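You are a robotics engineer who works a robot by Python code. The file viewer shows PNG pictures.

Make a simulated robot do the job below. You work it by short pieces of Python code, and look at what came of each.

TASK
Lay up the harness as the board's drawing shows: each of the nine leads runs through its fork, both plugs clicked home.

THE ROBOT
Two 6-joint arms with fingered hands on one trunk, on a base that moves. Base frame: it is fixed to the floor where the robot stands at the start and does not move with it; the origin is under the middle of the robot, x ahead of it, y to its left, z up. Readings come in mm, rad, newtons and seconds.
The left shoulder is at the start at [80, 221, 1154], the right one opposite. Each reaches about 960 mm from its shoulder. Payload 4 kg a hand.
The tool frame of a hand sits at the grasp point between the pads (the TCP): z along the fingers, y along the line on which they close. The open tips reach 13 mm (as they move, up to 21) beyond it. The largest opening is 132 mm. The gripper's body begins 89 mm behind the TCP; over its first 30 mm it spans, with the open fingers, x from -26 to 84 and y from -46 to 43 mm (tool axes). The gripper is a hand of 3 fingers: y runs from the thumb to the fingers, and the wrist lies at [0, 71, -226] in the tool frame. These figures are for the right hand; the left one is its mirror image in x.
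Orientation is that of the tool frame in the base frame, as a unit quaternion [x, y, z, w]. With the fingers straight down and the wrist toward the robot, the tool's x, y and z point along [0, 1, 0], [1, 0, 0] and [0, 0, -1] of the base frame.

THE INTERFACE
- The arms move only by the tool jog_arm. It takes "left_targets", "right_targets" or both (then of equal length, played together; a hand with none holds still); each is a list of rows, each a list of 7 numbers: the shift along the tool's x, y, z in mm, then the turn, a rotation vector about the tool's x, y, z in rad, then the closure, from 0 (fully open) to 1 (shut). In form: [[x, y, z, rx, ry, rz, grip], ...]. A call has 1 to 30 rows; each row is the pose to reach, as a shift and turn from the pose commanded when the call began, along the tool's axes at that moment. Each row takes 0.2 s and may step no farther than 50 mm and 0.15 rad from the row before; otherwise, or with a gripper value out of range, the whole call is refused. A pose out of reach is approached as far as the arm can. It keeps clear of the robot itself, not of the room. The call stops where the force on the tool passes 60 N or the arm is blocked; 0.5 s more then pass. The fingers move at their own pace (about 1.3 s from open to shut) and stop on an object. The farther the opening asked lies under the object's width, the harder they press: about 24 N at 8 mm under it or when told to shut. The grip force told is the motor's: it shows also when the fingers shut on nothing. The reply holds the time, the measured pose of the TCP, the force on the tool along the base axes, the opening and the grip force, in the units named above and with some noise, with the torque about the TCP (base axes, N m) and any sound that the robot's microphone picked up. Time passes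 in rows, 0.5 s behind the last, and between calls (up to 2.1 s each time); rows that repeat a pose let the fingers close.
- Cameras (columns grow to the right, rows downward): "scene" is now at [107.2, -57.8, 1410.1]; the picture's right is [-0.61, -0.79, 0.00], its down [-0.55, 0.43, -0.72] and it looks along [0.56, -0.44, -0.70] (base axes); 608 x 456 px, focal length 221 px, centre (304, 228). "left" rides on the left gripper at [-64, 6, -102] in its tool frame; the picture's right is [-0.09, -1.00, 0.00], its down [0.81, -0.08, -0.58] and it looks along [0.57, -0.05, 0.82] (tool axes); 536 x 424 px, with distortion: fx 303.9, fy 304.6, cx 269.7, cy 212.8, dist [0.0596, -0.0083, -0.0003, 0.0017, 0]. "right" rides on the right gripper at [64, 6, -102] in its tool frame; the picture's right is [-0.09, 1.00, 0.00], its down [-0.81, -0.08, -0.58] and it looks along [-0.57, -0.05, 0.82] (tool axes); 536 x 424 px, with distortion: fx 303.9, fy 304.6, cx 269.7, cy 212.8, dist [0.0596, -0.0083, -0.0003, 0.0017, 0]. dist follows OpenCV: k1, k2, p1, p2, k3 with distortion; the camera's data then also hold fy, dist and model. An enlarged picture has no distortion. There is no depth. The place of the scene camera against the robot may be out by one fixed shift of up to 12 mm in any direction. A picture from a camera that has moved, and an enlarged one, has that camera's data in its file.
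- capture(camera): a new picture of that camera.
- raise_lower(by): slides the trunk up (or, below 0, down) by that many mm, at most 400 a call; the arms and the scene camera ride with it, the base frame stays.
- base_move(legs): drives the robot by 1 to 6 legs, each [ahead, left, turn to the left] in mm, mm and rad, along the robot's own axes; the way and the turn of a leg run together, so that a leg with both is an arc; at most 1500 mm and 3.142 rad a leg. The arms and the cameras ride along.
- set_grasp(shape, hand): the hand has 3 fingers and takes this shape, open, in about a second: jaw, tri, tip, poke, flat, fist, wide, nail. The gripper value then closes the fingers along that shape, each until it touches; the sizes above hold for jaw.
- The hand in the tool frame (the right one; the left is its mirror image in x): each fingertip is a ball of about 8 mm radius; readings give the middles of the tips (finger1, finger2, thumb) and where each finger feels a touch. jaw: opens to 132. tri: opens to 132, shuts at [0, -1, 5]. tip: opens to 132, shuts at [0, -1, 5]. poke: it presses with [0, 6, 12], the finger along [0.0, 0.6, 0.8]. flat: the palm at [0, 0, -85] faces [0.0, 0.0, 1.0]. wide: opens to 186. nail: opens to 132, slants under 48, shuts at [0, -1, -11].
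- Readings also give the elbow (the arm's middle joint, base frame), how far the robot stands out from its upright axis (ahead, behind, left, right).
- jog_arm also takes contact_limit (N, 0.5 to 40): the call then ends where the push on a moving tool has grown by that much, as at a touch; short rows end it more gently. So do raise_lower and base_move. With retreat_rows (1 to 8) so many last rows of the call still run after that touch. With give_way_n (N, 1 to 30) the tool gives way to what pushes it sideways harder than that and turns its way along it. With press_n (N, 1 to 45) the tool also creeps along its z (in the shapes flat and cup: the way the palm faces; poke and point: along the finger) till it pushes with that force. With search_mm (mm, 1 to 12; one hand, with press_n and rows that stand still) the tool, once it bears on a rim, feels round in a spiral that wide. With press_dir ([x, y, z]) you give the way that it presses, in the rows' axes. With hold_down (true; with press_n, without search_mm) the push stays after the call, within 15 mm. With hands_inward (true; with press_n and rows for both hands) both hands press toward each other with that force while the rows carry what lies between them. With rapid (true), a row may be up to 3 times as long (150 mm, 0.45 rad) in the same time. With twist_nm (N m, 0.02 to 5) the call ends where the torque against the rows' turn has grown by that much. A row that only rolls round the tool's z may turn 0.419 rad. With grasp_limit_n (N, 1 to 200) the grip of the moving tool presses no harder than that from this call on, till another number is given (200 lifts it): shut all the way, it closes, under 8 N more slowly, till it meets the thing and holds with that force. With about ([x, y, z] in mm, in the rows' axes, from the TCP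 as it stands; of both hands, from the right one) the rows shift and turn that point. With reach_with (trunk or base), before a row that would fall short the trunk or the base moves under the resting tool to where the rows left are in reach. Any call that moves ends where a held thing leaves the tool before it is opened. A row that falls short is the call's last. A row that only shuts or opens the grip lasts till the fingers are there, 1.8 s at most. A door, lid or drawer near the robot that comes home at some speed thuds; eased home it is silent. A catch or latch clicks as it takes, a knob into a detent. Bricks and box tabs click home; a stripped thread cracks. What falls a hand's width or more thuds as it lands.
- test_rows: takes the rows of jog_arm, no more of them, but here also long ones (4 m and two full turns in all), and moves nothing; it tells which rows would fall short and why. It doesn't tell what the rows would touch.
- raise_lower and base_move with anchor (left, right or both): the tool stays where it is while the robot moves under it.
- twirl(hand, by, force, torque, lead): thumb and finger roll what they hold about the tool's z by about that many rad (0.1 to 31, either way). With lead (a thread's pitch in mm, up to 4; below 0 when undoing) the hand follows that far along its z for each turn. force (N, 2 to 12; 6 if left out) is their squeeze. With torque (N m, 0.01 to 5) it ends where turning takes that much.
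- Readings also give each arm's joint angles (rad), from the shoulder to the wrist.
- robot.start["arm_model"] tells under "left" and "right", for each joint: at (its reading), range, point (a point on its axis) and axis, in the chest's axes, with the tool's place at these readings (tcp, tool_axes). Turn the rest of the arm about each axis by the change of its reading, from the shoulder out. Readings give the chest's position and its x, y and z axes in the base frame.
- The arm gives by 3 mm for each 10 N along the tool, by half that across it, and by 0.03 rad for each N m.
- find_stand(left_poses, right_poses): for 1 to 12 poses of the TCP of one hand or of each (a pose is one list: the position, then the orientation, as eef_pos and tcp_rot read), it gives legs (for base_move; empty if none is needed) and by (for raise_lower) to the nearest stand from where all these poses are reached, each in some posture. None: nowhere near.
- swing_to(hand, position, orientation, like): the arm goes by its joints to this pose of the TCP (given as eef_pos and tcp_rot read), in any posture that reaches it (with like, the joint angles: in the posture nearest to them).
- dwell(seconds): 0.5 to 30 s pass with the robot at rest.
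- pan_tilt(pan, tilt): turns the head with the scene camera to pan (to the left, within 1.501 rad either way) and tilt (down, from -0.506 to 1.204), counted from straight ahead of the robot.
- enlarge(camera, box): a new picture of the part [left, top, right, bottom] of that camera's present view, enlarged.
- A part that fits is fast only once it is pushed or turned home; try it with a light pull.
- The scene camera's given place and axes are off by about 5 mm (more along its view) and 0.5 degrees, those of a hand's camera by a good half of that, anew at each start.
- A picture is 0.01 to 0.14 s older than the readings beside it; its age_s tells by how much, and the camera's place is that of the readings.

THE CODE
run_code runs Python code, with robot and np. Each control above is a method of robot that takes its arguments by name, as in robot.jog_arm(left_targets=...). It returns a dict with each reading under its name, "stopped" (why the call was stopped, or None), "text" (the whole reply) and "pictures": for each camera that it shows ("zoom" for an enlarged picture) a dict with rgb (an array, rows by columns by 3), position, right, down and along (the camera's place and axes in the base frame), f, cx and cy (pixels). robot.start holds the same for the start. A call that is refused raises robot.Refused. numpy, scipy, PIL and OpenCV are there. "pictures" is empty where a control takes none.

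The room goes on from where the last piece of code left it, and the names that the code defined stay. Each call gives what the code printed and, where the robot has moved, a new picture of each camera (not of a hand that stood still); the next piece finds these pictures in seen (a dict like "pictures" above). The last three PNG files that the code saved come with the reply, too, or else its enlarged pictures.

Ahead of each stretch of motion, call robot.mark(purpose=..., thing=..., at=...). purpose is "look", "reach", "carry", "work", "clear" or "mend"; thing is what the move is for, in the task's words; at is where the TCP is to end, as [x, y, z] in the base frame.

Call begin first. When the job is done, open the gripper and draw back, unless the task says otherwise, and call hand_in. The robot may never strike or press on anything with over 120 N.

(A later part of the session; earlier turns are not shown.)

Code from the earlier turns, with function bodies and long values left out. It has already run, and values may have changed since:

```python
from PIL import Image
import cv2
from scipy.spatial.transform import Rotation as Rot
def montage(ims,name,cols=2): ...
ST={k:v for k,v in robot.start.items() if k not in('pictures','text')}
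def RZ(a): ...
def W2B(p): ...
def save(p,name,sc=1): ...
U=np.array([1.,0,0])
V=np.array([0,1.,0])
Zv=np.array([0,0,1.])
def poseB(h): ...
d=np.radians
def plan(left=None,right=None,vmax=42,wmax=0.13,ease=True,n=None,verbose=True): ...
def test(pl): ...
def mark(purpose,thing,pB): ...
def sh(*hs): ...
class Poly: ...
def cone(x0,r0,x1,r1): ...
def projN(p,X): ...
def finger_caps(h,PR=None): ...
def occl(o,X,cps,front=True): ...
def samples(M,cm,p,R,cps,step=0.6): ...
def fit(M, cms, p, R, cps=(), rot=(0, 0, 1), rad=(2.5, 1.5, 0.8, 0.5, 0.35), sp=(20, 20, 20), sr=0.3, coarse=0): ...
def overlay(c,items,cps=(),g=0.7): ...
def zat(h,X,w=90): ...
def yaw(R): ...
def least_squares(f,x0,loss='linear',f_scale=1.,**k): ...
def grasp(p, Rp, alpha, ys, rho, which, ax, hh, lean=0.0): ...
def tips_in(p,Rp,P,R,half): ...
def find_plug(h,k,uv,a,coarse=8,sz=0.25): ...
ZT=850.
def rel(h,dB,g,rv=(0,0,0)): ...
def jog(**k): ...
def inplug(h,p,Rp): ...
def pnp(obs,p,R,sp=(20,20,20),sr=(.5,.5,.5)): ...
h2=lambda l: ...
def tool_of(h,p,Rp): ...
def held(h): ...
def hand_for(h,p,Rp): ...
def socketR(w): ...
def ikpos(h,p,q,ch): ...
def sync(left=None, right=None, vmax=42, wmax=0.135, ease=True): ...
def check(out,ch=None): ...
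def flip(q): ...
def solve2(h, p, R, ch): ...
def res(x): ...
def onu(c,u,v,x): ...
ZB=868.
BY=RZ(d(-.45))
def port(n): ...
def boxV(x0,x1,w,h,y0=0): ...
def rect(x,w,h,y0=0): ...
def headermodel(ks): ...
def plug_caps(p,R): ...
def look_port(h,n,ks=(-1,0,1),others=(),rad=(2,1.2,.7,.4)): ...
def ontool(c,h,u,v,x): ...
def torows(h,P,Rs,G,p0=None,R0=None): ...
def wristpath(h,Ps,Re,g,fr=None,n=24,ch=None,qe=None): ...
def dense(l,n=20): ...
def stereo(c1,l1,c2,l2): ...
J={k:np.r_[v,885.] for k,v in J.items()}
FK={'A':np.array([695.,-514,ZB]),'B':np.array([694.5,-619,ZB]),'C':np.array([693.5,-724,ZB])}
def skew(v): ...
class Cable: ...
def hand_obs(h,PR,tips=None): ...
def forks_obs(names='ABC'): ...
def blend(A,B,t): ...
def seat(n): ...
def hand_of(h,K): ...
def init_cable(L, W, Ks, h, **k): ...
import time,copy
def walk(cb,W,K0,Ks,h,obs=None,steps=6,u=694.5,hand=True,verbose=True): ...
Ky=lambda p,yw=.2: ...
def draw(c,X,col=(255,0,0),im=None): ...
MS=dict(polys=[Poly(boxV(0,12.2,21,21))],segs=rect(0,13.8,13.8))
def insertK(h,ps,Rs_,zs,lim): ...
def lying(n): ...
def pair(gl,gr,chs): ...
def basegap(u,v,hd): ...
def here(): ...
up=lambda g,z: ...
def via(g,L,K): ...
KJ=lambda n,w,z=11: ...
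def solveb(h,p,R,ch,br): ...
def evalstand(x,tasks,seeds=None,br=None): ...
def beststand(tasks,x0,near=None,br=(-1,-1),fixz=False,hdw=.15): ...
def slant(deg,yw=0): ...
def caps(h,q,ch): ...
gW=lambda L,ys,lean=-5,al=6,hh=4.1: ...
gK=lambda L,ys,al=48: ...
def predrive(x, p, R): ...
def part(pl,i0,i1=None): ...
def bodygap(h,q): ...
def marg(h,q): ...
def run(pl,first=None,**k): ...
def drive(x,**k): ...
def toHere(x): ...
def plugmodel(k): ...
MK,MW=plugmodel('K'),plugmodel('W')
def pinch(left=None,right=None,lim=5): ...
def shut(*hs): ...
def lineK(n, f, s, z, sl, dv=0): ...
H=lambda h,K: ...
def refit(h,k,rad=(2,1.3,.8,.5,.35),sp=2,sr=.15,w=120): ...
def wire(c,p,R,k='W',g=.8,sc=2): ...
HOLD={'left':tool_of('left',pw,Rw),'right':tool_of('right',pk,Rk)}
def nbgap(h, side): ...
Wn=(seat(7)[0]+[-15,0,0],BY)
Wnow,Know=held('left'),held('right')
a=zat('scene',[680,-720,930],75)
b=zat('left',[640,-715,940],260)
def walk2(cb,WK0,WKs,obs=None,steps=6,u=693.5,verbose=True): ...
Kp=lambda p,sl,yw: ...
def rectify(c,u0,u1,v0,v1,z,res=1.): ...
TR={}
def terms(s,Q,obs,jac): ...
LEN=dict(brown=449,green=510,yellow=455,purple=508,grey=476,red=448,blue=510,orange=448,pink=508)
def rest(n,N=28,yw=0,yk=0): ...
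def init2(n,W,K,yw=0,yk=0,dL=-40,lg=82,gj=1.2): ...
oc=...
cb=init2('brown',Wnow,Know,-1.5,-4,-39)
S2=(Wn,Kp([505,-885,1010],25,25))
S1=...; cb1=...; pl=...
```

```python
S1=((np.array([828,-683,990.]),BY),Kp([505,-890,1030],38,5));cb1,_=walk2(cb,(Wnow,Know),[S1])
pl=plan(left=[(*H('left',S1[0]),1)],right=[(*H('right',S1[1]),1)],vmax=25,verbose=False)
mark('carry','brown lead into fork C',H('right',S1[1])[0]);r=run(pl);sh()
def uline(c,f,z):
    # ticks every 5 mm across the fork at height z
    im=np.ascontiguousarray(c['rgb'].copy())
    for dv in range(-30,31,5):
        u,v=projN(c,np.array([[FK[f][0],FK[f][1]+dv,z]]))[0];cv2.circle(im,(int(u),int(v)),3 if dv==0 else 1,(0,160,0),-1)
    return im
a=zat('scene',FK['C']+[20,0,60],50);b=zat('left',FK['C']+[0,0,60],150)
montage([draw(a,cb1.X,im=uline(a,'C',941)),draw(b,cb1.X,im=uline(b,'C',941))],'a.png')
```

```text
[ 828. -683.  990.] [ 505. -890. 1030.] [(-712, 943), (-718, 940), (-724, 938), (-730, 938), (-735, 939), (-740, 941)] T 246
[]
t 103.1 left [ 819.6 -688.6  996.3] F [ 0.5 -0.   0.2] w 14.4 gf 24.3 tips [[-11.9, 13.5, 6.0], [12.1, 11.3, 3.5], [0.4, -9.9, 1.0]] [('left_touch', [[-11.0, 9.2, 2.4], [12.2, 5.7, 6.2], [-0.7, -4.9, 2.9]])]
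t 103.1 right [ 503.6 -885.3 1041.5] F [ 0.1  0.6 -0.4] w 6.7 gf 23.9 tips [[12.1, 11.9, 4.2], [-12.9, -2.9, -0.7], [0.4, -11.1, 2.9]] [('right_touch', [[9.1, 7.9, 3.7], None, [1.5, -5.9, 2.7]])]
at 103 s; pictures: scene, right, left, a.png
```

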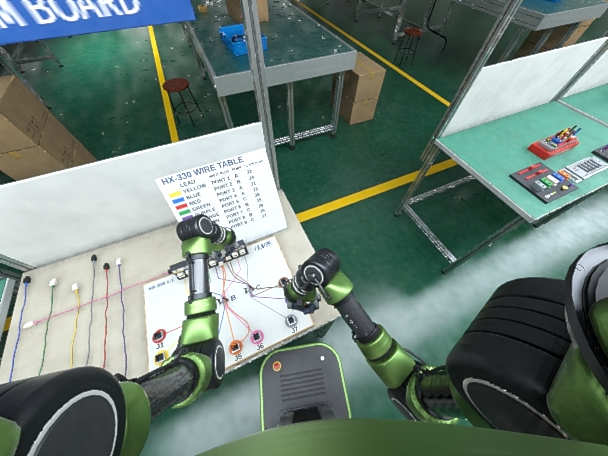

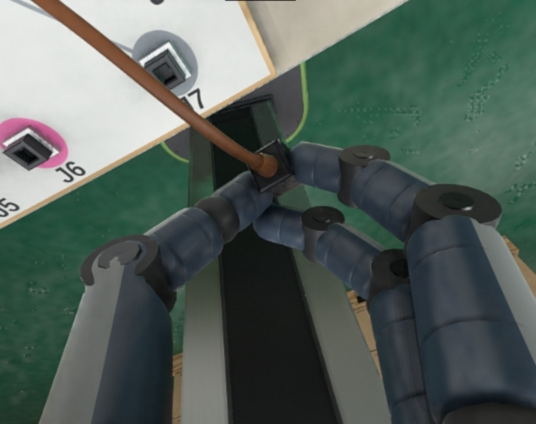

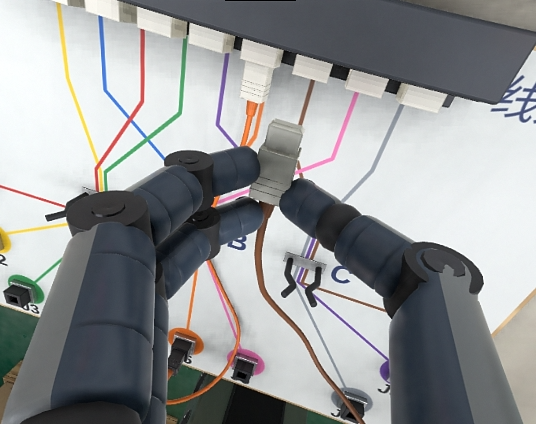

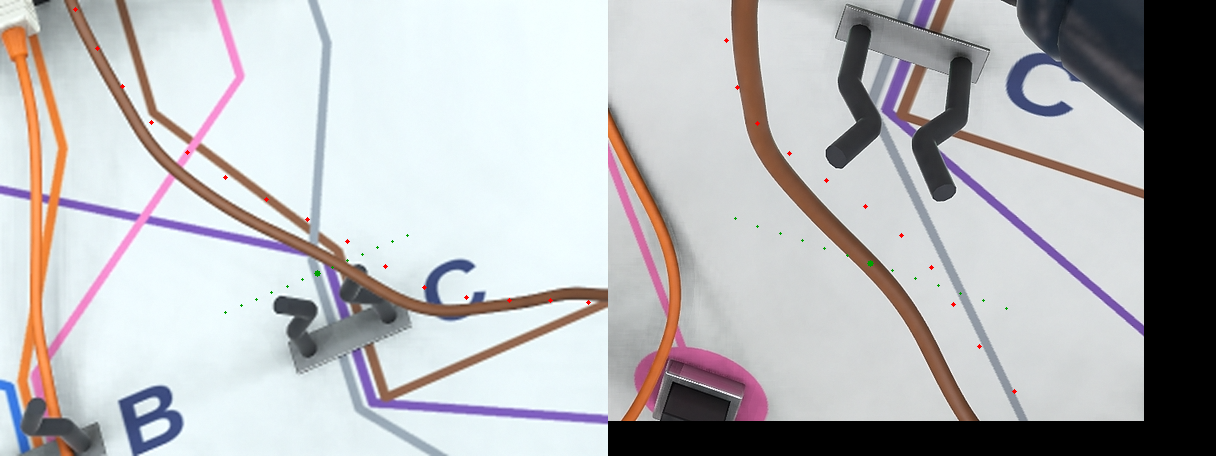

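```python
def crossing(f,views):
    # views: (cam, cable pixels, [left tip, right tip] pixels); returns (dv,z) of the lead in the fork's plane
    C_=[]
    for c,l,tp in views:
        bias=np.mean([onu(c,*t,FK[f][0]) for t in tp],0)-(FK[f]+[0,0,52]) if tp else np.zeros(3);print('tip bias',bias.round(1))
        C_.append(np.array([onu(c,*x,FK[f][0])-bias-FK[f]*[1,1,0] for x in dense(l,30)])[:,1:])
    D=np.linalg.norm(C_[0][:,None]-C_[1][None],axis=2);i,j=np.unravel_index(D.argmin(),D.shape);print('crossing',C_[0][i].round(1),D.min().round(1));return C_[0][i]
o=lambda l:[(u-608,v) for u,v in l]
crossing('C',[(a,[(200,188),(260,222),(318,252),(365,280),(410,303),(450,311)],[(279,304),(358,271)]),(b,o([(775,168),(820,215),(871,264),(905,305),(935,365)]),o([(836,157),(944,191)]))])
```

```text
tip bias [0.  2.1 9.6]
tip bias [ 0.  -1.1 -6. ]
crossing [ -5.1 951.6] 0.4
at 103 s; pictures: none, as the robot has not moved
```

```python
for k in FK: FK[k][0]=697.
S15=((np.array([826,-683,950.]),BY),Kp([503,-874,1015],38,5));S2=((seat(7)[0]+[-14,0,0],BY),Kp([503,-868,975],38,5))
cb2,_=walk2(cb1,S1,[S15,S2],u=697)
pl=plan(left=[(*H('left',S15[0]),1),(*H('left',(S2[0][0]+[-5,0,12],BY)),1),(*H('left',S2[0]),1)],right=[(*H('right',S15[1]),1),(*H('right',S2[1]),1)],vmax=18)
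mark('carry','brown lead through fork C, white plug to port 7',H('left',S2[0])[0]);r=run(pl);sh()
def look_port(h,n,ks=(-1,0,1),others=(),rad=(2.5,1.5,.8,.4),refit_plug=True):
    p_,R_=held(h);cps=finger_caps(h);c=zat(h,p_+R_[:,0]*12,135);p,R,e=p_,R_,0
    if refit_plug: p,R,e=fit(MW,c,p_,R_,cps,rot=(1,1,1),rad=(.6,.4,.3),sp=(.5,.5,.5),sr=.02)
    MH=headermodel(ks);MH['polys'].append(Poly([(x,y,z) for x in(12.3,42) for y in(-200,200) for z in(-31,34)],False));c2=zat(h,port(n),260);cp2=cps+plug_caps(p,R)+[x for k in others for x in plug_caps(port(k)-BY[:,0]*11,BY)]
    pp,Rp,e2=fit(MH,c2,port(n),BY,cp2,rot=(0,0,1),rad=rad,sp=(4,4,1),sr=.01)
    print('plug moved in hand',(p-p_).round(1),'rot',np.degrees(Rot.from_matrix(BY.T@R).as_rotvec()).round(1),'res %.2f %.2f'%(e,e2),'port off',(pp-port(n)).round(1),'nose tip - port',(p+R[:,0]*20.1-pp).round(1))
    return p,R,pp,[overlay(c,[(MW,p,R)],cps,1.),overlay(c2,[(MH,pp,Rp)],cp2,1.)]
cH=zat('left',port(7),240);save(cH,'b.png',2);save(zat('scene',FK['C']+[20,0,20],50),'a.png')
```

```text
[ 826. -683.  950.] [ 503. -874. 1015.] [(-736, 936), (-735, 930), (-734, 924), (-733, 919), (-732, 913), (-731, 907)] T 250
[ 832. -683.  899.] [ 503. -868.  975.] [(-732, 900), (-732, 892), (-732, 884), (-732, 877), (-731, 871), (-724, 871)] T 205
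left rows 7 ikerr 0.000 marg 0.43 dq 0.05 low 100 qend [ 0.06  0.1   1.49  0.44 -1.35  1.83]
right rows 7 ikerr 0.000 marg 0.23 dq 0.03 low 179 qend [-0.62 -0.28  2.1  -2.64  1.56 -0.73]
armgap 137
[]
t 105.2 left [ 821.4 -685.5  905.2] F [0.2 0.6 0.2] w 14.5 gf 24.0 tips [[-11.6, 15.5, 5.0], [12.1, 11.3, 3.5], [0.4, -9.9, 1.0]] [('left_touch', [[-10.8, 9.5, 3.1], [11.9, 5.3, 5.5], [-1.3, -5.1, 2.7]])]
t 105.2 right [ 499.3 -864.   985.6] F [ 0.7 -0.5  0.4] w 6.7 gf 23.8 tips [[12.1, 11.9, 4.2], [-12.9, -2.9, -0.7], [0.4, -11.1, 2.9]] [('right_touch', [[9.1, 7.7, 3.9], None, [1.9, -5.6, 3.0]])]
at 105 s; pictures: scene, right, left, b.png, a.png
```

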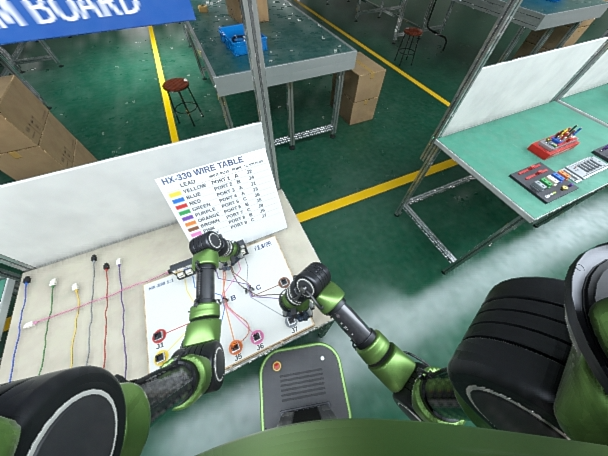

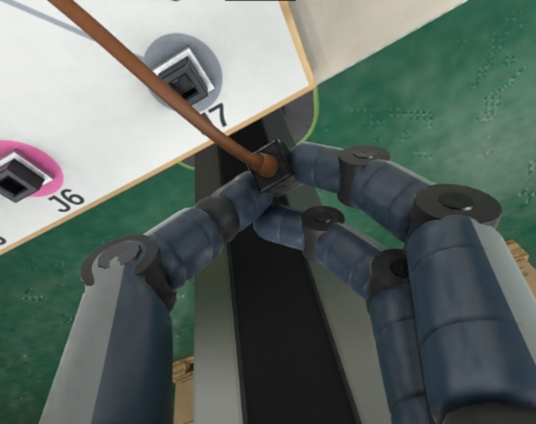

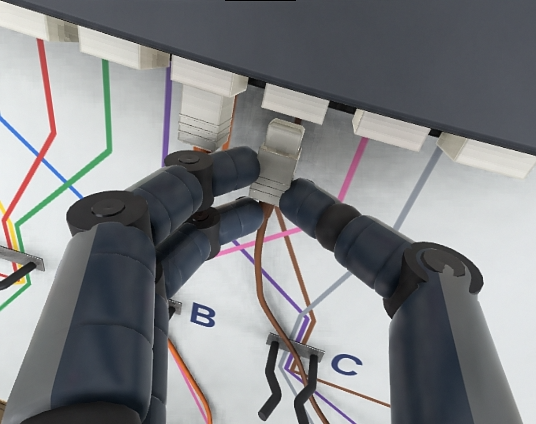

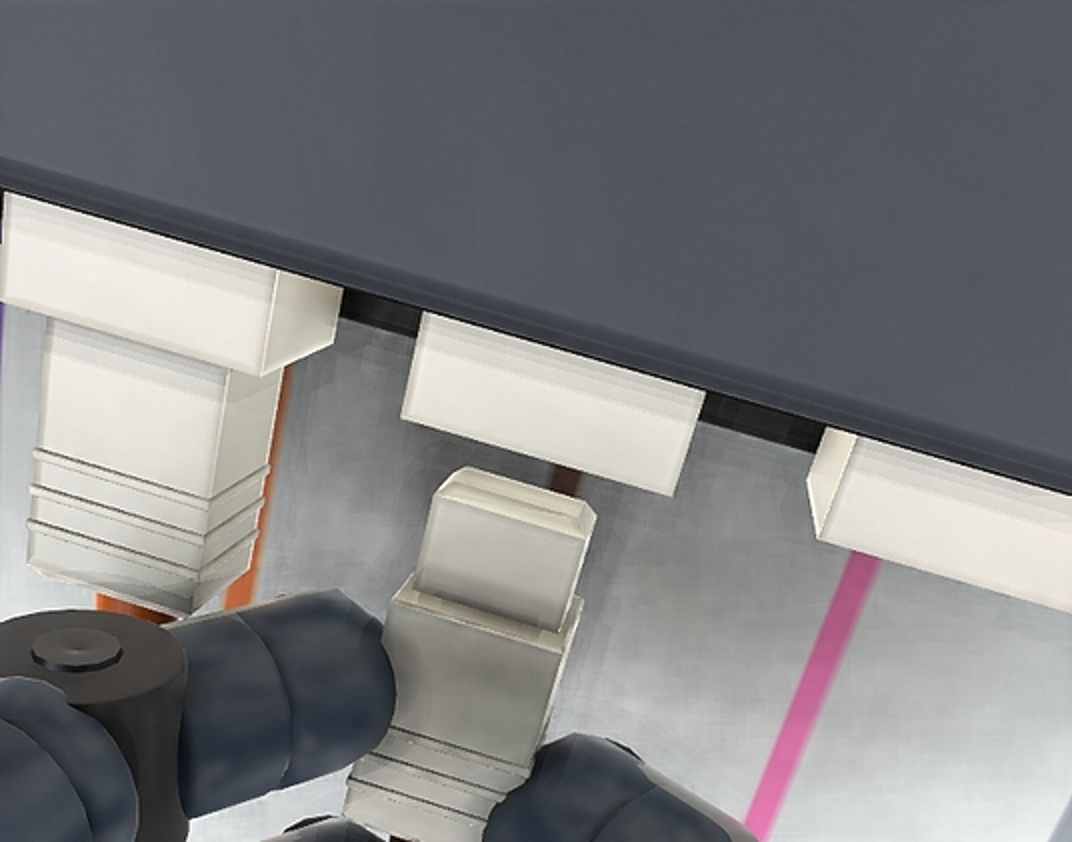

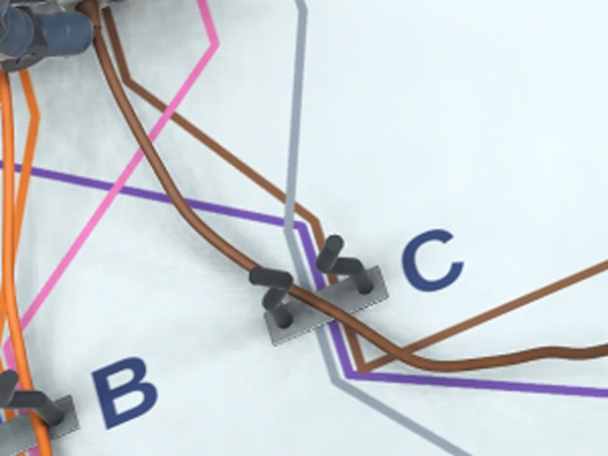

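```python
pp,Rp=pnp([(cH,h2([((0,32-10.5,10.3),(262,377)),((0,32-10.5,-10.3),(334,343)),((0,10.5,10.3),(401,417)),((0,-10.5,10.3),(674,496)),((0,-32+10.5,10.3),(818,539)),((0,-32+10.5,-10.3),(807,482))]))],port(7),BY,sp=(5,5,5),sr=(.003,.003,.01));print('port off',(pp-port(7)).round(1),np.degrees(Rot.from_matrix(BY.T@Rp).as_rotvec()).round(1))
pw,Rw=pnp([(cH,h2([((11,7.3,7.8),(391,597)),((11,-7.3,7.8),(566,652)),((11,-7.3,-7.8),(584,600)),((-9.6,7.3,7.8),(345,812)),((19.3,6.3,4.2),(433,494)),((19.3,-6.3,4.2),(588,540)),((19.3,-6.3,-4.2),(596,514)),((11,6.3,4.2),(415,590)),((11,-6.3,4.2),(557,632))]))],*held('left'),sp=(1,1,1),sr=(.05,.05,.05))
print((pw-held('left')[0]).round(1),np.degrees(Rot.from_matrix(BY.T@Rw).as_rotvec()).round(1),'nose-port',(pw+20.1*Rw[:,0]-pp).round(1))
po,Ro=pnp([(cH,h2([((-9.6,7.3,7.8),(27,565)),((-9.6,-7.3,7.8),(196,612)),((-9.6,-7.3,-7.8),(250,567))]))],pp+[-11,32,0],BY,sp=(5,5,5),sr=(.003,.003,.003));print('seated orange vs model',(po-pp-[-11,32,0]).round(1))
```

```text
pnp rms mm 0.05
port off [-1.1 -1.4  0. ] [ 0.  -0.   0.1]
pnp rms mm 0.17
[ 0.1  0.  -0.2] [-0.4 -0.2 -0. ] nose-port [-5.7  1.3 -1. ]
pnp rms mm 0.17
seated orange vs model [ 0.6 -0.4  1.5]
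at 105 s; pictures: none, as the robot has not moved
```

```python
def heard(r): return [l for l in r['text'].split('\n') if l.startswith('heard')]
def plug_in(h,off,ax,name,lim=9,extra=0):
    # off: nose tip minus mouth (bench axes); ax: way in
    ax=np.array(ax,float);gap=-off@ax;side=-(off+gap*ax);P0=poseB(h)[0];mark('work',name,P0+side+ax*(gap+9))
    xs=[gap-2.5]+list(np.arange(gap+.5,gap+11.1,2.6)) if gap>4 else [max(gap-2,0)]+list(np.arange(gap+.5,gap+11.1,2.6))
    r=jog(**{h+'_targets':[rel(h,side+ax*x,1) for x in xs]},contact_limit=lim);sh(h)
    depth=(poseB(h)[0]-P0)@ax-gap;print('depth %.1f'%depth,'side',(poseB(h)[0]-P0-side-ax*(depth+gap)).round(1));snap=bool(heard(r))
    if depth<3: print('NOT IN');return False
    return press_home(h,ax,name,snap,extra)
def press_home(h,ax,name,snap=False,extra=0):
    ax=np.array(ax,float)
    if not snap:
        P1=poseB(h)[0];r=jog(**{h+'_targets':[rel(h,ax*x,1) for x in np.linspace(2.5,11+extra,5)]},contact_limit=24);sh(h);print('went %.1f'%((poseB(h)[0]-P1)@ax));snap=bool(heard(r))
    if not snap: print('NO CLICK');return False
    F=-W2B(ST[h+'_contact_force'])@ax;back=max(F,0)/1.7+2.3;P2=poseB(h)[0];mark('work',name+', light pull',P2-ax)
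    r=jog(**{h+'_targets':[rel(h,-ax*back*f,1) for f in(.45,.85,1,1)]});sh(h);F=W2B(ST[h+'_contact_force'])@ax;print('pull %.1f N, moved %.1f'%(F,(poseB(h)[0]-P2)@ax));return True
HOLD['left']=tool_of('left',pw,Rw)
ok=plug_in('left',np.array([-5.7,1.3,-1.5]),U,'white plug of the brown lead into port 7')
save(zat('left',port(7),200),'a.png')
```

```text
["stopped in row 6 (left hand): the force on the tool changed by as much as was asked; the commanded pose now lies on the row's line, as far along as the tool got"]
t 107.1 left [ 833.4 -686.7  907.7] F [-1.5  0.4 -0.3] w 14.1 gf 23.4 tips [[-11.6, 15.5, 5.0], [12.1, 11.3, 3.5], [0.4, -9.9, 1.0]] [('left_touch', [[-10.2, 9.0, 4.4], [12.5, 5.9, 5.9], [-1.0, -4.9, 2.7]])]
depth 6.4 side [0.  0.1 1. ]
['heard: snap']
t 108.5 left [ 837.2 -687.2  908. ] F [-12.9  -0.5   2. ] w 14.1 gf 24.7 tips [[-11.6, 15.5, 5.0], [12.1, 11.3, 3.5], [0.4, -9.9, 1.0]] [('left_touch', [[-11.6, 8.8, 4.3], [12.3, 7.4, 5.6], [-1.0, -4.6, 4.1]])]
went 3.7
[]
t 109.5 left [ 835.7 -684.7  907.3] F [ 1.9 -1.6 -0.9] w 14.0 gf 24.1 tips [[-12.0, 14.7, 4.8], [12.2, 11.1, 4.0], [0.4, -9.9, 1.0]] [('left_touch', [[-11.1, 9.0, 4.0], [12.0, 6.3, 6.5], [-0.2, -5.0, 2.9]])]
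pull 1.9 N, moved -1.5
at 109 s; pictures: scene, left, a.png
```

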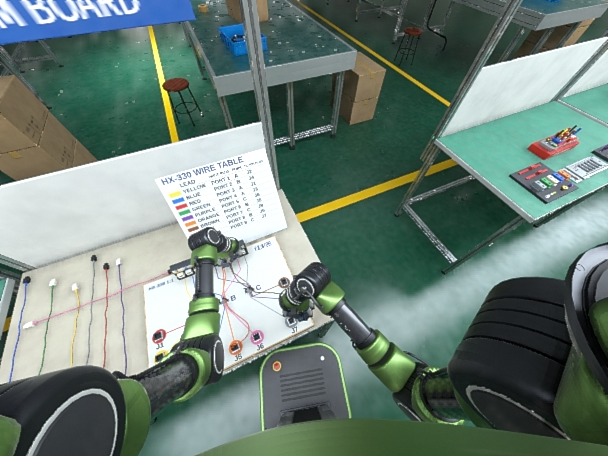

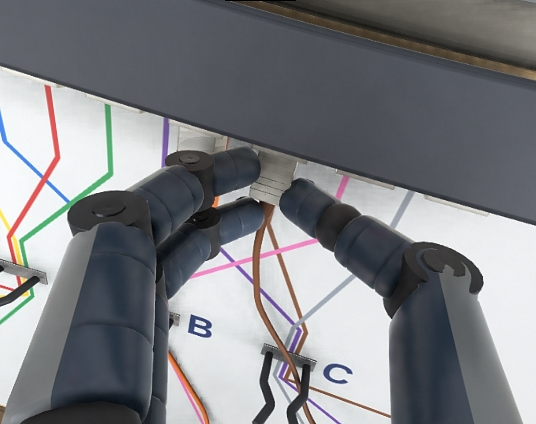

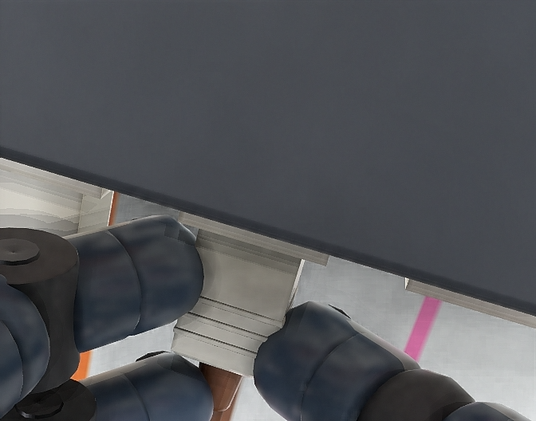

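```python
def walk(cb,W,K0,Ks,h,obs=None,steps=6,u=697,hand=True,verbose=True):
    cb=copy.deepcopy(cb)
    for K in Ks:
        tr=[]
        for t in np.linspace(0,1,steps+1)[1:]:
            Kt=blend(K0,K,t);o=hand_obs(h,hand_of(h,Kt)) if hand else np.zeros((0,4))
            if obs is not None: o=np.r_[o,obs]
            cb.relax(W,Kt,o,25);tr.append(tuple(int(x) if x==x else 0 for x in cb.at(u)[1:].round(0)))
        if verbose: print(np.round(K[0]),tr,'T %.0f'%cb.T,'zmax %.0f'%cb.X[:,2].max())
        K0=K
    return cb
def topview(cbs,name='a.png'):
    im=np.full((560,760,3),235,np.uint8);T_=lambda p:(int(-250-p[1]),int(930-p[0]))
    for k,p in J.items(): cv2.circle(im,T_(p),11,(60,60,60),2);cv2.putText(im,'J%d'%k,T_(p+[-25,10,0]),0,.4,(0,0,0))
    for p in forks_obs(): cv2.circle(im,T_(p),2,(0,0,0),-1)
    for n in range(1,10): cv2.circle(im,T_(port(n)),5,(90,90,90),1)
    for cb,col in zip(cbs,[(200,0,0),(0,150,0),(0,0,220),(150,0,150)]):
        cv2.polylines(im,[np.array([T_(p) for p in cb.X])],False,col,2)
        for p in cb.X[::3]: cv2.putText(im,'%d'%(p[2]-ZB),T_(p),0,.35,col)
    Image.fromarray(im).save(name)
Kn=held('right');J[9]=np.array([669.,-864,885])
cb3,_=walk2(cb2,S2,[(seat(7),Kn)],forks_obs(),u=697)
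Ks=[Kp([530,-895,950],55,12),Kp([600,-900,945],75,8),KJ(9,-U,36)]
cb4=walk(cb3,seat(7),Kn,Ks,'right',forks_obs());cb5=walk(cb4,seat(7),Ks[-1],[KJ(9,-U)],'right',forks_obs());cb6=walk(cb5,seat(7),KJ(9,-U),[KJ(9,-U)],'right',forks_obs(),hand=False)
topview([cb3,cb4,cb6])
pl=plan(right=[(*H('right',K),1) for K in Ks],vmax=28);test(pl)
```

```text
[ 846. -683.  899.] [ 504. -869.  975.] [(-727, 870), (-730, 870), (-732, 870), (-733, 870), (-733, 870), (-733, 870)] T 264
[ 530. -895.  950.] [(-733, 870), (-733, 870), (-733, 870), (-733, 870), (-733, 870), (-733, 870)] T 227 zmax 982
[ 600. -900.  945.] [(-732, 870), (-729, 870), (-725, 870), (-722, 870), (-720, 870), (-717, 870)] T 222 zmax 993
[ 669. -864.  921.] [(-705, 870), (-697, 870), (-690, 871), (-684, 871), (-679, 872), (-675, 872)] T 239 zmax 978
[ 669. -864.  896.] [(-673, 873), (-672, 873), (-671, 873), (-670, 873), (-669, 874), (-668, 874)] T 239 zmax 955
[ 669. -864.  896.] [(-668, 874), (-668, 874), (-668, 874), (-668, 874), (-668, 874), (-668, 874)] T 239 zmax 955
right rows 10 ikerr 0.000 marg 0.23 dq 0.18 low 97 qend [-0.69 -0.35  1.77 -2.6   0.37 -1.31]
armgap 149
every row is in reach
at 109 s; pictures: scene, a.png
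```

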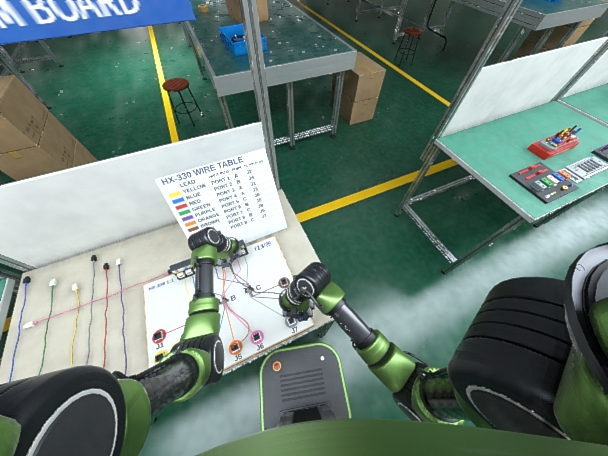

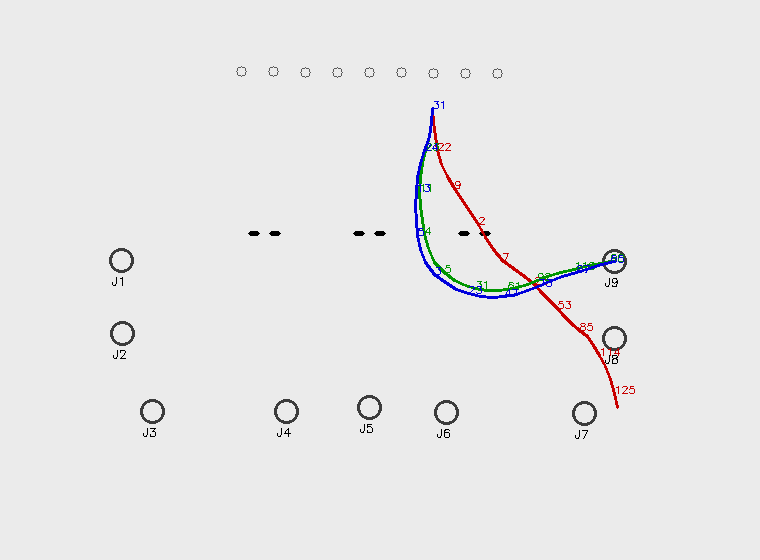

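```python
def relax(s,W,K,obs=(),it=25):
    s.a=W[0]-21*W[1][:,0];s.Ra=W[1]@RZ(np.pi);s.b=K[0]-21*K[1][:,0];s.Rb=K[1];lam=1e3;lim=len(obs)>0
    for _ in range(it*(3 if lim else 1)):
        E,g,H_=s.terms(s.Q,obs,True);X0=s.state(s.Q)[1];near=np.ones(len(X0),bool)
        if lim: near=(np.linalg.norm(X0[:,None]-obs[None,:,:3],axis=2)-obs[None,:,3]).min(1)<15
        for _ in range(8):
            dq=-np.linalg.solve(H_+lam*np.eye(len(g)),g);Qn=s.Q@Rot.from_rotvec(dq.reshape(-1,3)).as_matrix()
            if lim:
                m=np.linalg.norm(s.state(Qn)[1]-X0,axis=1);f=min(1,1.5/max(1e-9,m[near].max() if near.any() else 0),6/max(1e-9,m.max()))
                if f<1: Qn=s.Q@Rot.from_rotvec(f*dq.reshape(-1,3)).as_matrix()
            En=s.terms(Qn,obs,False)
            if En<E: s.Q=Qn;lam=max(lam/3,100);break
            lam*=4
        if abs(E-En)<.05: break
    s.X=s.state(s.Q)[1];s.T=300*np.linalg.norm(s.X[-1]-s.b);return s.X
Cable.relax=relax
t0=time.time();cb4=walk(cb3,seat(7),Kn,Ks,'right',forks_obs(),steps=8);cb5=walk(cb4,seat(7),Ks[-1],[KJ(9,-U)],'right',forks_obs());cb6=walk(cb5,seat(7),KJ(9,-U),[KJ(9,-U)],'right',forks_obs(),hand=False,steps=2)
topview([cb3,cb4,cb6]);print(time.time()-t0)
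```

```text
[ 530. -895.  950.] [(-733, 872), (-733, 871), (-733, 870), (-733, 870), (-733, 870), (-733, 870), (-733, 870), (-733, 870)] T 242 zmax 979
[ 600. -900.  945.] [(-733, 870), (-732, 870), (-731, 870), (-728, 870), (-725, 870), (-722, 870), (-720, 870), (-718, 870)] T 222 zmax 991
[ 669. -864.  921.] [(-715, 870), (-715, 870), (-714, 870), (-714, 870), (-714, 870), (-714, 870), (-714, 870), (-714, 870)] T 232 zmax 986
[ 669. -864.  896.] [(-714, 870), (-714, 870), (-714, 870), (-714, 870), (-714, 870), (-714, 870)] T 228 zmax 967
[ 669. -864.  896.] [(-714, 871), (-714, 871)] T 246 zmax 964
3.602229356765747
at 109 s; pictures: a.png
```

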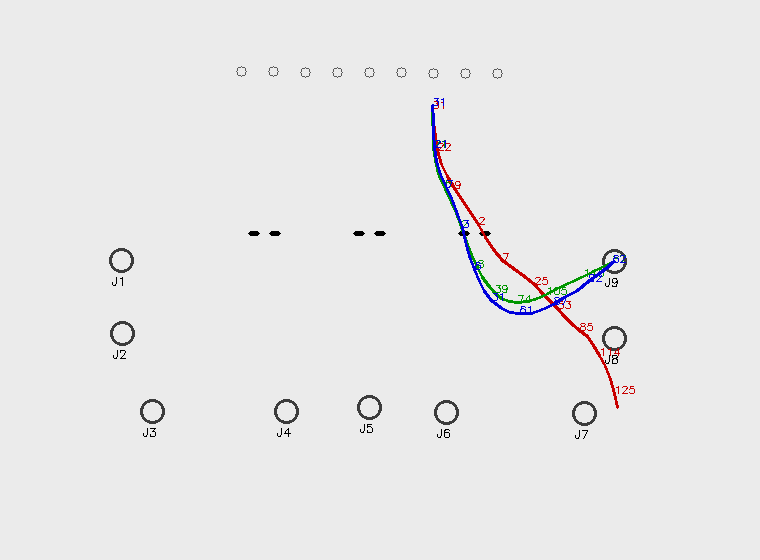

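```python
def release(h,side):
    # open a little, shifting away from the neighbour (side: +1 it is on the left), and rise
    return [rel(h,[1,-side*1.,0],.86),rel(h,[1,-side*1.7,3],.85),rel(h,[0,-side*1.7,11],.84),rel(h,[-2,-side*1.5,26],.82)]
PL_,RL_=poseB('left')
mark('clear','white plug of the brown lead',PL_+[0,0,26]);r=jog(left_targets=release('left',1));sh('left')
PL_,RL_=poseB('left')
pl=plan(left=[(PL_+[-10,15,50],RL_,.82),(PL_+[-25,90,110],RL_,.82)],right=[(*H('right',K),1) for K in Ks],vmax=28)
mark('carry','black plug of the brown lead to J9',H('right',Ks[-1])[0]);r=run(pl);sh()
RS9=BY@socketR(-U);pk,Rk=held('right')
cR=zat('right',pk+[0,0,-10],130);Image.fromarray(wire(cR,pk,Rk,'K',.6)).save('b.png');save(zat('scene',[680,-770,890],85),'a.png')
```

```text
[]
t 110.7 left [ 831.7 -688.2  932.7] F [ 0.1 -0.3  0.6] w 25.6 gf 0.1 tips [[-12.2, 19.5, 5.2], [12.0, 20.4, 5.7], [-0.1, -20.6, 4.1]] []
left rows 10 ikerr 0.000 marg 0.20 dq 0.06 low 135 qend [ 0.28  0.07  1.93  0.5  -1.81  1.83]
right rows 10 ikerr 0.000 marg 0.23 dq 0.18 low 97 qend [-0.68 -0.35  1.76 -2.59  0.37 -1.32]
armgap 150
[]
t 113.3 left [ 807.3 -598.5 1044.1] F [ 0.2 -0.6 -0.6] w 24.8 gf 0.0 tips [[-12.2, 19.5, 5.2], [12.0, 20.4, 5.7], [-0.1, -20.6, 4.1]] []
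t 113.3 right [ 658.8 -859.6  923.7] F [ 0.7 -0.2 -0.8] w 6.8 gf 23.5 tips [[12.7, 13.0, 4.4], [-12.9, -2.9, -0.7], [-0.1, -10.4, 2.9]] [('right_touch', [[9.0, 8.2, 3.4], None, [1.6, -4.7, 3.0]])]
at 113 s; pictures: scene, right, left, b.png, a.png
```

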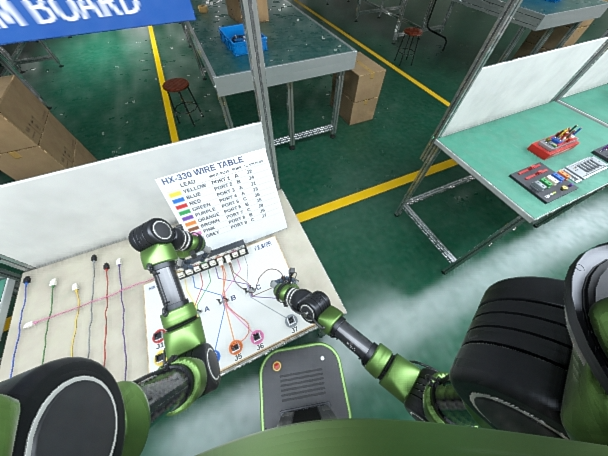

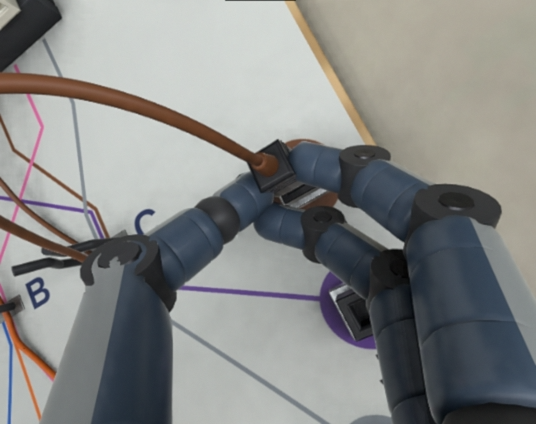

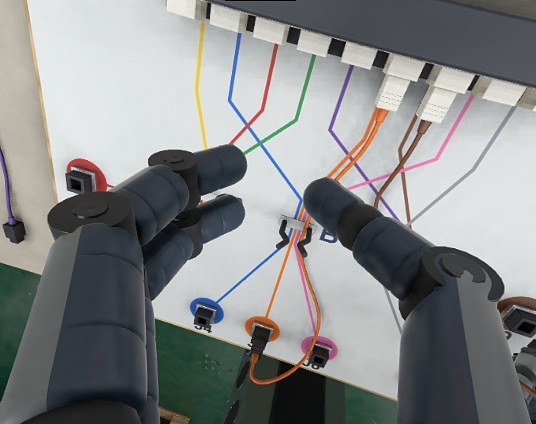

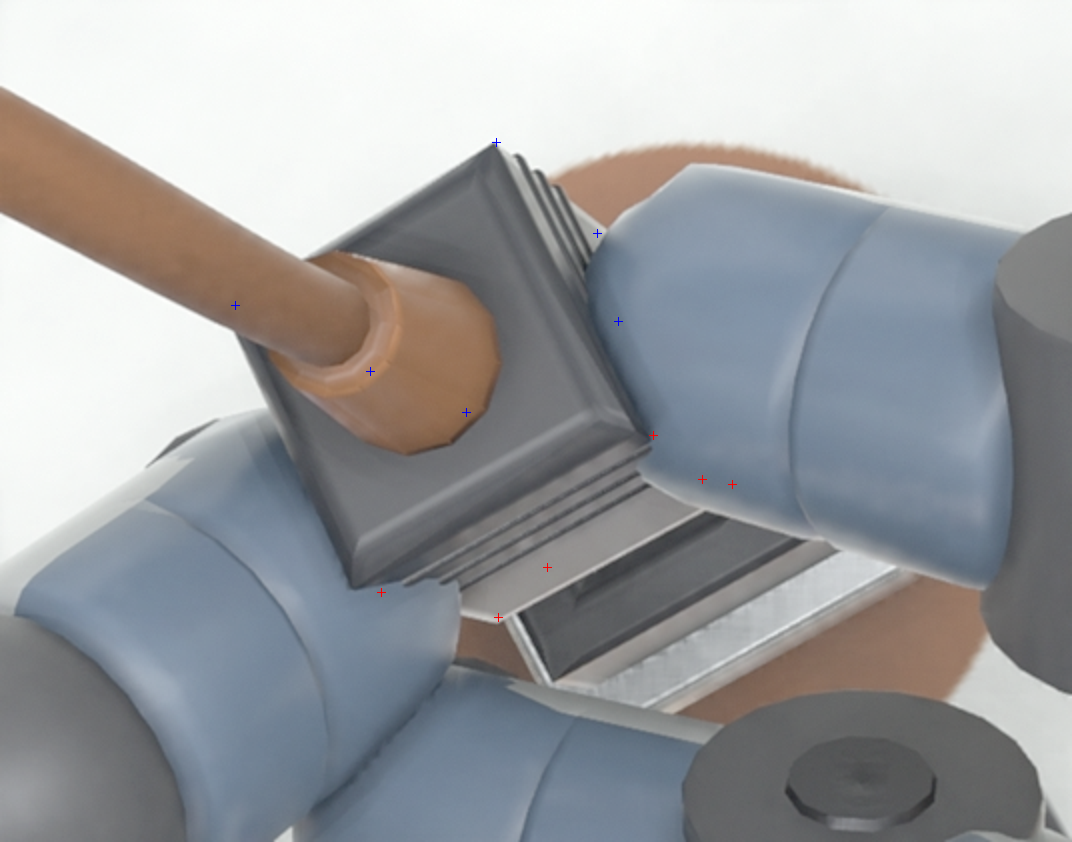

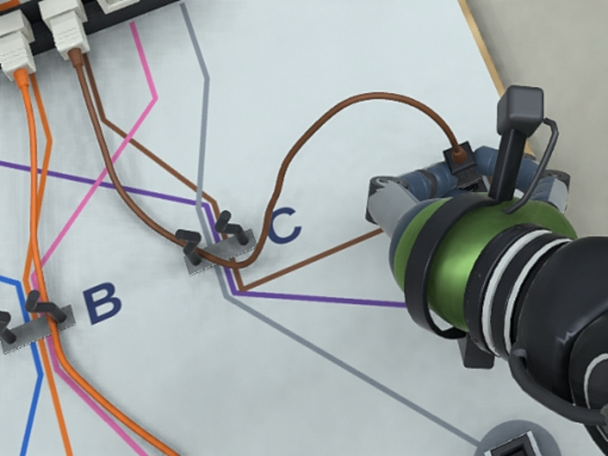

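```python
pk2,Rk2=pnp([(cR,h2([((-9.6,7.3,-7.8),(496,146)),((-9.6,7.3,7.8),(652,440)),((-9.6,-7.3,7.8),(354,587)),((11,-7.3,7.8),(499,622)),((-21.1,0,0),(332,323))]))],pk,Rk,sp=(1.5,1.5,1.5),sr=(.1,.1,.1))
ps,_=pnp([(cR,h2([((0,-10.4,10.4),(550,682)),((0,-6.9,6.9),(578,600))]))],np.r_[J[9][:2],884.7],RS9,sp=(9,9,.3),sr=(.002,.002,.002))
print(pk2.round(1),(pk2-pk).round(1),np.degrees(Rot.from_matrix(RS9.T@Rk2).as_rotvec()).round(1),ps.round(1),'nose',(pk2+20.1*Rk2[:,0]-ps).round(1));inplug('right',pk2,Rk2)
b=zat('left',ps+[0,0,20],70);montage([overlay(cR,[(MK,pk2,Rk2),(MS,ps,RS9)],g=.6),overlay(b,[(MK,pk2,Rk2),(MS,ps,RS9)],g=.6)],'a.png')
```

```text
pnp rms mm 0.27
pnp rms mm 0.21
[ 668.2 -864.1  920.2] [-0.4 -0.1  1. ] [ 2.6 -2.   2.3] [ 670.3 -863.7  884.7] nose [-2.8 -1.2 15.4]
right tips [[-3.8, 13.4, 2.7], [2.9, -12.1, 18.0], [-4.0, -13.2, 4.4]] touch [[-3.8, 7.5, 4.2], None, [-3.4, -7.3, 5.1]]
at 113 s; pictures: a.png
```

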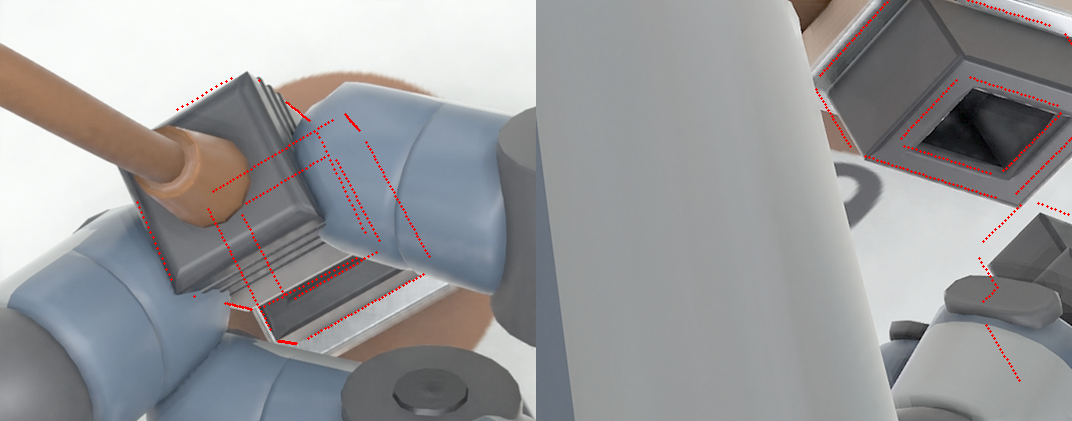

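```python
HOLD['right']=tool_of('right',pk2+[0,0,.8],Rk2);J[9]=ps.copy()
def plug_in2(h,mouth,Rm,name,lim=9,extra=0,bias=(0,0,0)):
    ax=Rm[:,0];p,R=held(h);tip=p+20.1*R[:,0];gap=(mouth-tip)@ax;P0,R0=poseB(h);print('gap %.1f'%gap,'side',(tip-mouth+gap*ax).round(1))
    xs=list(np.linspace(-gap,-2.5,int(np.ceil(max(gap-2.5,.1)/5))+1)[1:])+[.5,3.1,5.7,8.3,10.9]
    T_=[hand_for(h,mouth+bias+ax*(x-20.1),Rm) for x in xs];mark('work',name,T_[-1][0])
    r=jog(**{h+'_targets':torows(h,[t[0] for t in T_],[t[1] for t in T_],[1]*len(T_),P0,R0)},contact_limit=lim);sh(h)
    p,R=held(h);e=p+20.1*R[:,0]-mouth;depth=e@ax;print('depth %.1f'%depth,'side',(e-depth*ax).round(1))
    if depth<3: print('NOT IN');return False
    return press_home(h,ax,name,bool(heard(r)),extra)
ok=plug_in2('right',ps,RS9,'black plug of the brown lead into J9')
save(zat('left',ps+[0,0,20],70),'a.png')
```

```text
gap 16.2 side [-2.8 -1.2  0. ]
["stopped in row 8 (right hand): the force on the tool changed by as much as was asked; the commanded pose now lies on the row's line, as far along as the tool got"]
t 115.7 right [ 660.7 -859.   903.7] F [-0.1  1.7  0.7] w 7.0 gf 23.9 tips [[12.7, 13.0, 4.4], [-12.9, -2.9, -0.7], [-0.1, -10.4, 2.9]] [('right_touch', [[8.4, 7.5, 3.5], None, [2.0, -5.3, 2.5]])]
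depth 3.7 side [0.2 0.9 0. ]
['heard: snap']
t 117.0 right [ 661.  -859.3  898.1] F [-1.1 -0.5 14.1] w 6.9 gf 24.2 tips [[12.4, 12.0, 4.0], [-12.9, -2.9, -0.7], [-0.1, -10.4, 2.9]] [('right_touch', [[9.6, 8.1, 4.2], None, [1.9, -5.7, 2.8]])]
went 5.6
[]
t 118.0 right [ 659.8 -859.7  899.8] F [ 1.2 -0.5 -7.5] w 6.7 gf 24.0 tips [[11.8, 12.2, 4.1], [-12.9, -2.9, -0.7], [-0.1, -10.4, 2.9]] [('right_touch', [[8.6, 8.7, 4.9], None, [2.4, -4.7, 3.8]])]
pull 7.5 N, moved -1.7
at 118 s; pictures: scene, right, a.png
```

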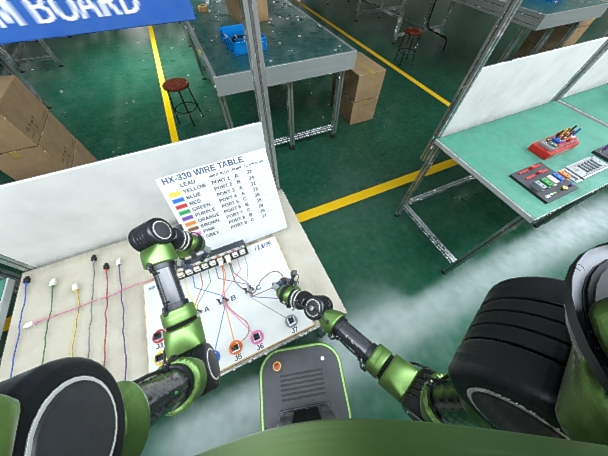

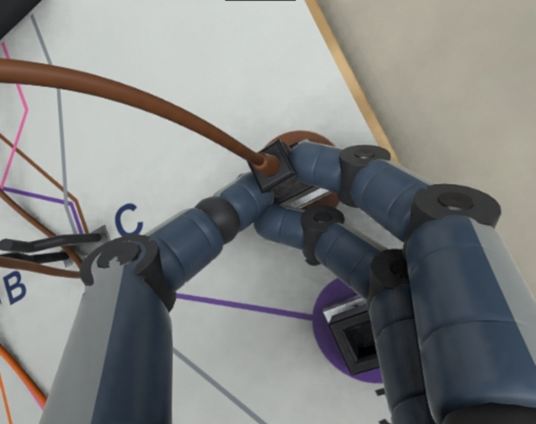

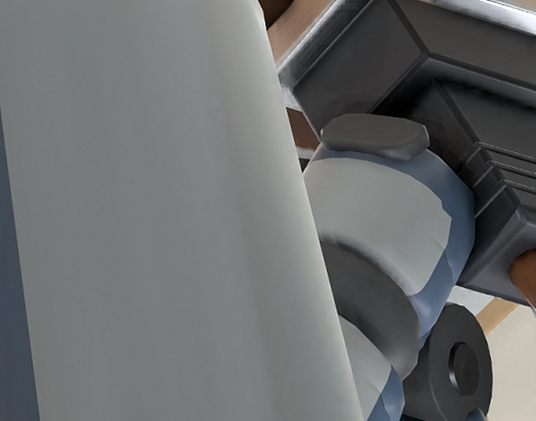

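```python
c=zat('scene',[915,-430,860],50);save(c,'a.png')
LW=lying('pinkW');gl=gW(LW,1)
for shift,al in((140,58),(190,58)):
    LK=(np.array([922,-439+shift,858.]),RZ(-np.pi/2));gr=grasp(*LK,al,-1,22,'rear',-4.5,2.3)
    if shift==140: print(gr[1].round(2),gl[1].round(2))
    hold=via(gl,LW,(np.array([925,68+shift-25,930.]),RZ(d(70))))
    T_=[dict(left=gl),dict(left=up(gl,60)),dict(left=hold,right=gr),dict(left=hold,right=up(gr,60))]
    for x0 in([380,-300,0,1420],[380,-330,.4,1420]): beststand(T_,x0,None,(-1,-1),hdw=.1)
```

```text
[[ 0.37 -0.93  0.  ]
 [-0.49 -0.2  -0.85]
 [ 0.79  0.32 -0.53]] [[ 0.22 -0.97 -0.09]
 [-0.97 -0.22  0.1 ]
 [-0.12  0.06 -0.99]]
stand [ 435.16 -336.8    -0.07 1430.14] marg 0.08 gap 78 basegap 42
    {'left': [0.47, -0.03, 1.82, 0.01, -1.15, 2.92]}
    {'left': [0.47, 0.0, 1.97, 0.01, -1.32, 2.93]}
    {'left': [0.76, 0.18, 1.79, 0.38, -1.44, 2.33], 'right': [-0.96, 0.69, 0.53, -0.93, -1.38, -2.71]}
    {'left': [0.76, 0.18, 1.79, 0.38, -1.44, 2.33], 'right': [-0.96, 0.58, 0.9, -0.91, -1.55, -2.93]}
stand [ 382.89 -451.12    0.45 1405.95] marg 0.12 gap 78 basegap 40
    {'left': [-0.01, 0.52, 1.13, 0.04, -1.01, 2.88]}
    {'left': [-0.02, 0.54, 1.29, 0.03, -1.18, 2.88]}
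    {'left': [0.18, 0.75, 0.94, 0.38, -1.17, 2.28], 'right': [-0.57, 0.7, 0.57, -0.9, -1.52, -2.69]}
    {'left': [0.18, 0.75, 0.94, 0.38, -1.17, 2.28], 'right': [-0.57, 0.62, 0.91, -0.9, -1.67, -2.88]}
stand [ 400.56 -345.48    0.02 1396.25] marg -0.01 gap 89 basegap 84
    {'left': [0.32, 0.12, 1.75, -0.02, -1.23, 2.97]}
    {'left': [0.32, 0.16, 1.88, -0.02, -1.39, 2.97]}
    {'left': [0.68, 0.39, 1.58, 0.38, -1.45, 2.33], 'right': [-0.9, 0.75, 0.56, -0.9, -1.45, -2.77]}
    {'left': [0.68, 0.39, 1.58, 0.38, -1.45, 2.33], 'right': [-0.9, 0.78, 0.64, -0.91, -1.54, -2.86]}
stand [ 419.16 -392.26    0.2  1364.31] marg 0.09 gap 78 basegap 40
    {'left': [0.21, 0.23, 1.71, 0.02, -1.29, 2.91]}
    {'left': [0.21, 0.28, 1.82, 0.01, -1.45, 2.92]}
    {'left': [0.53, 0.53, 1.46, 0.39, -1.48, 2.31], 'right': [-0.83, 0.79, 0.54, -0.89, -1.56, -2.72]}
    {'left': [0.53, 0.53, 1.46, 0.39, -1.48, 2.31], 'right': [-0.83, 0.71, 0.86, -0.91, -1.71, -2.91]}
at 118 s; pictures: a.png
```

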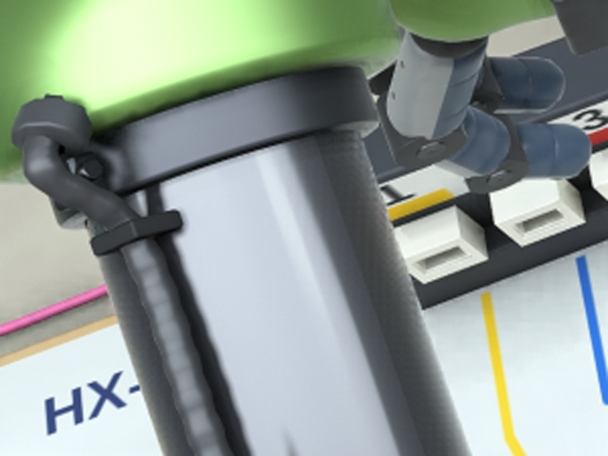

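```python
LK=(np.array([922,-290,858.]),RZ(-np.pi/2));gr=grasp(*LK,55,-1,22,'rear',-5,2.3)
hold=via(gl,LW,(np.array([925,190,935.]),RZ(d(70))))
xa=beststand([dict(left=gl),dict(left=up(gl,60))],[350,-430,0,1460],[400,-300,0,1460],(-1,-1),True,hdw=.5)
xb=beststand([dict(left=hold,right=gr),dict(left=hold,right=(gr[0]+[-20,0,45],gr[1]))],[420,-260,0,1460],[400,-300,0,1460],(-1,-1),True,hdw=.5)
print(lineK(8,'B',430,1030,25)[0])
for w_ in(-V,-U):
  for Kl in (Kp([480,-490,1030],30,-15),):
    placeT=[dict(left=via(gl,LW,seat(8)),right=via(gr,LK,Kl)),dict(right=via(gr,LK,KJ(6,w_)))]
    for x0 in([250,-650,0,1460],[250,-800,0,1460]): beststand(placeT,x0,xb,(-1,-1),True,hdw=.3)
```

```text
stand [ 446.52 -444.58   -0.   1460.  ] marg 0.30 gap 129 basegap 40
    {'left': [0.61, 0.11, 1.58, 0.16, -1.06, 2.67]}
    {'left': [0.61, 0.12, 1.74, 0.15, -1.23, 2.7]}
stand [ 425.07 -353.67    0.16 1460.  ] marg 0.19 gap 83 basegap 40
    {'left': [0.46, 0.3, 1.54, 0.35, -1.3, 2.35], 'right': [-0.79, 0.59, 0.64, -0.89, -1.4, -2.66]}
    {'left': [0.46, 0.3, 1.54, 0.35, -1.3, 2.35], 'right': [-0.82, 0.47, 0.98, -0.87, -1.56, -2.82]}
[ 500.004 -467.284 1030.   ]
stand [  95.38 -744.56   -0.25 1460.  ] marg -0.21 gap -58 basegap 209
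    {'left': [0.05, 0.59, 0.98, 0.56, -1.24, 1.85], 'right': [-1.12, 1.15, 0.28, -0.18, -2.01, -1.0]}
    {'right': [-0.6, -0.06, 1.71, 0.62, -0.74, 3.0]}
stand [ 197.82 -875.2     0.1  1460.  ] marg -0.22 gap -19 basegap 40
    {'left': [-0.13, 0.46, 1.2, 0.59, -1.41, 1.75], 'right': [-1.08, 1.16, 0.26, 0.03, -2.01, -0.66]}
    {'right': [-0.88, -0.27, 1.9, -0.26, -0.59, -2.18]}
stand [ 180.48 -856.71    0.03 1460.  ] marg -0.22 gap -28 basegap 67
    {'left': [-0.09, 0.47, 1.19, 0.59, -1.39, 1.77], 'right': [-1.09, 1.15, 0.28, -0.0, -2.01, -0.71]}
    {'right': [-1.34, 0.2, 1.4, -1.0, -2.01, -0.65]}
stand [ 182.   -862.52    0.09 1460.  ] marg -0.32 gap -14 basegap 57
    {'left': [-0.14, 0.51, 1.13, 0.59, -1.37, 1.76], 'right': [-1.05, 1.22, 0.13, 0.01, -2.0, -0.7]}
    {'right': [-1.31, 0.19, 1.41, -0.99, -2.01, -0.63]}
at 118 s; pictures: none, as the robot has not moved
```

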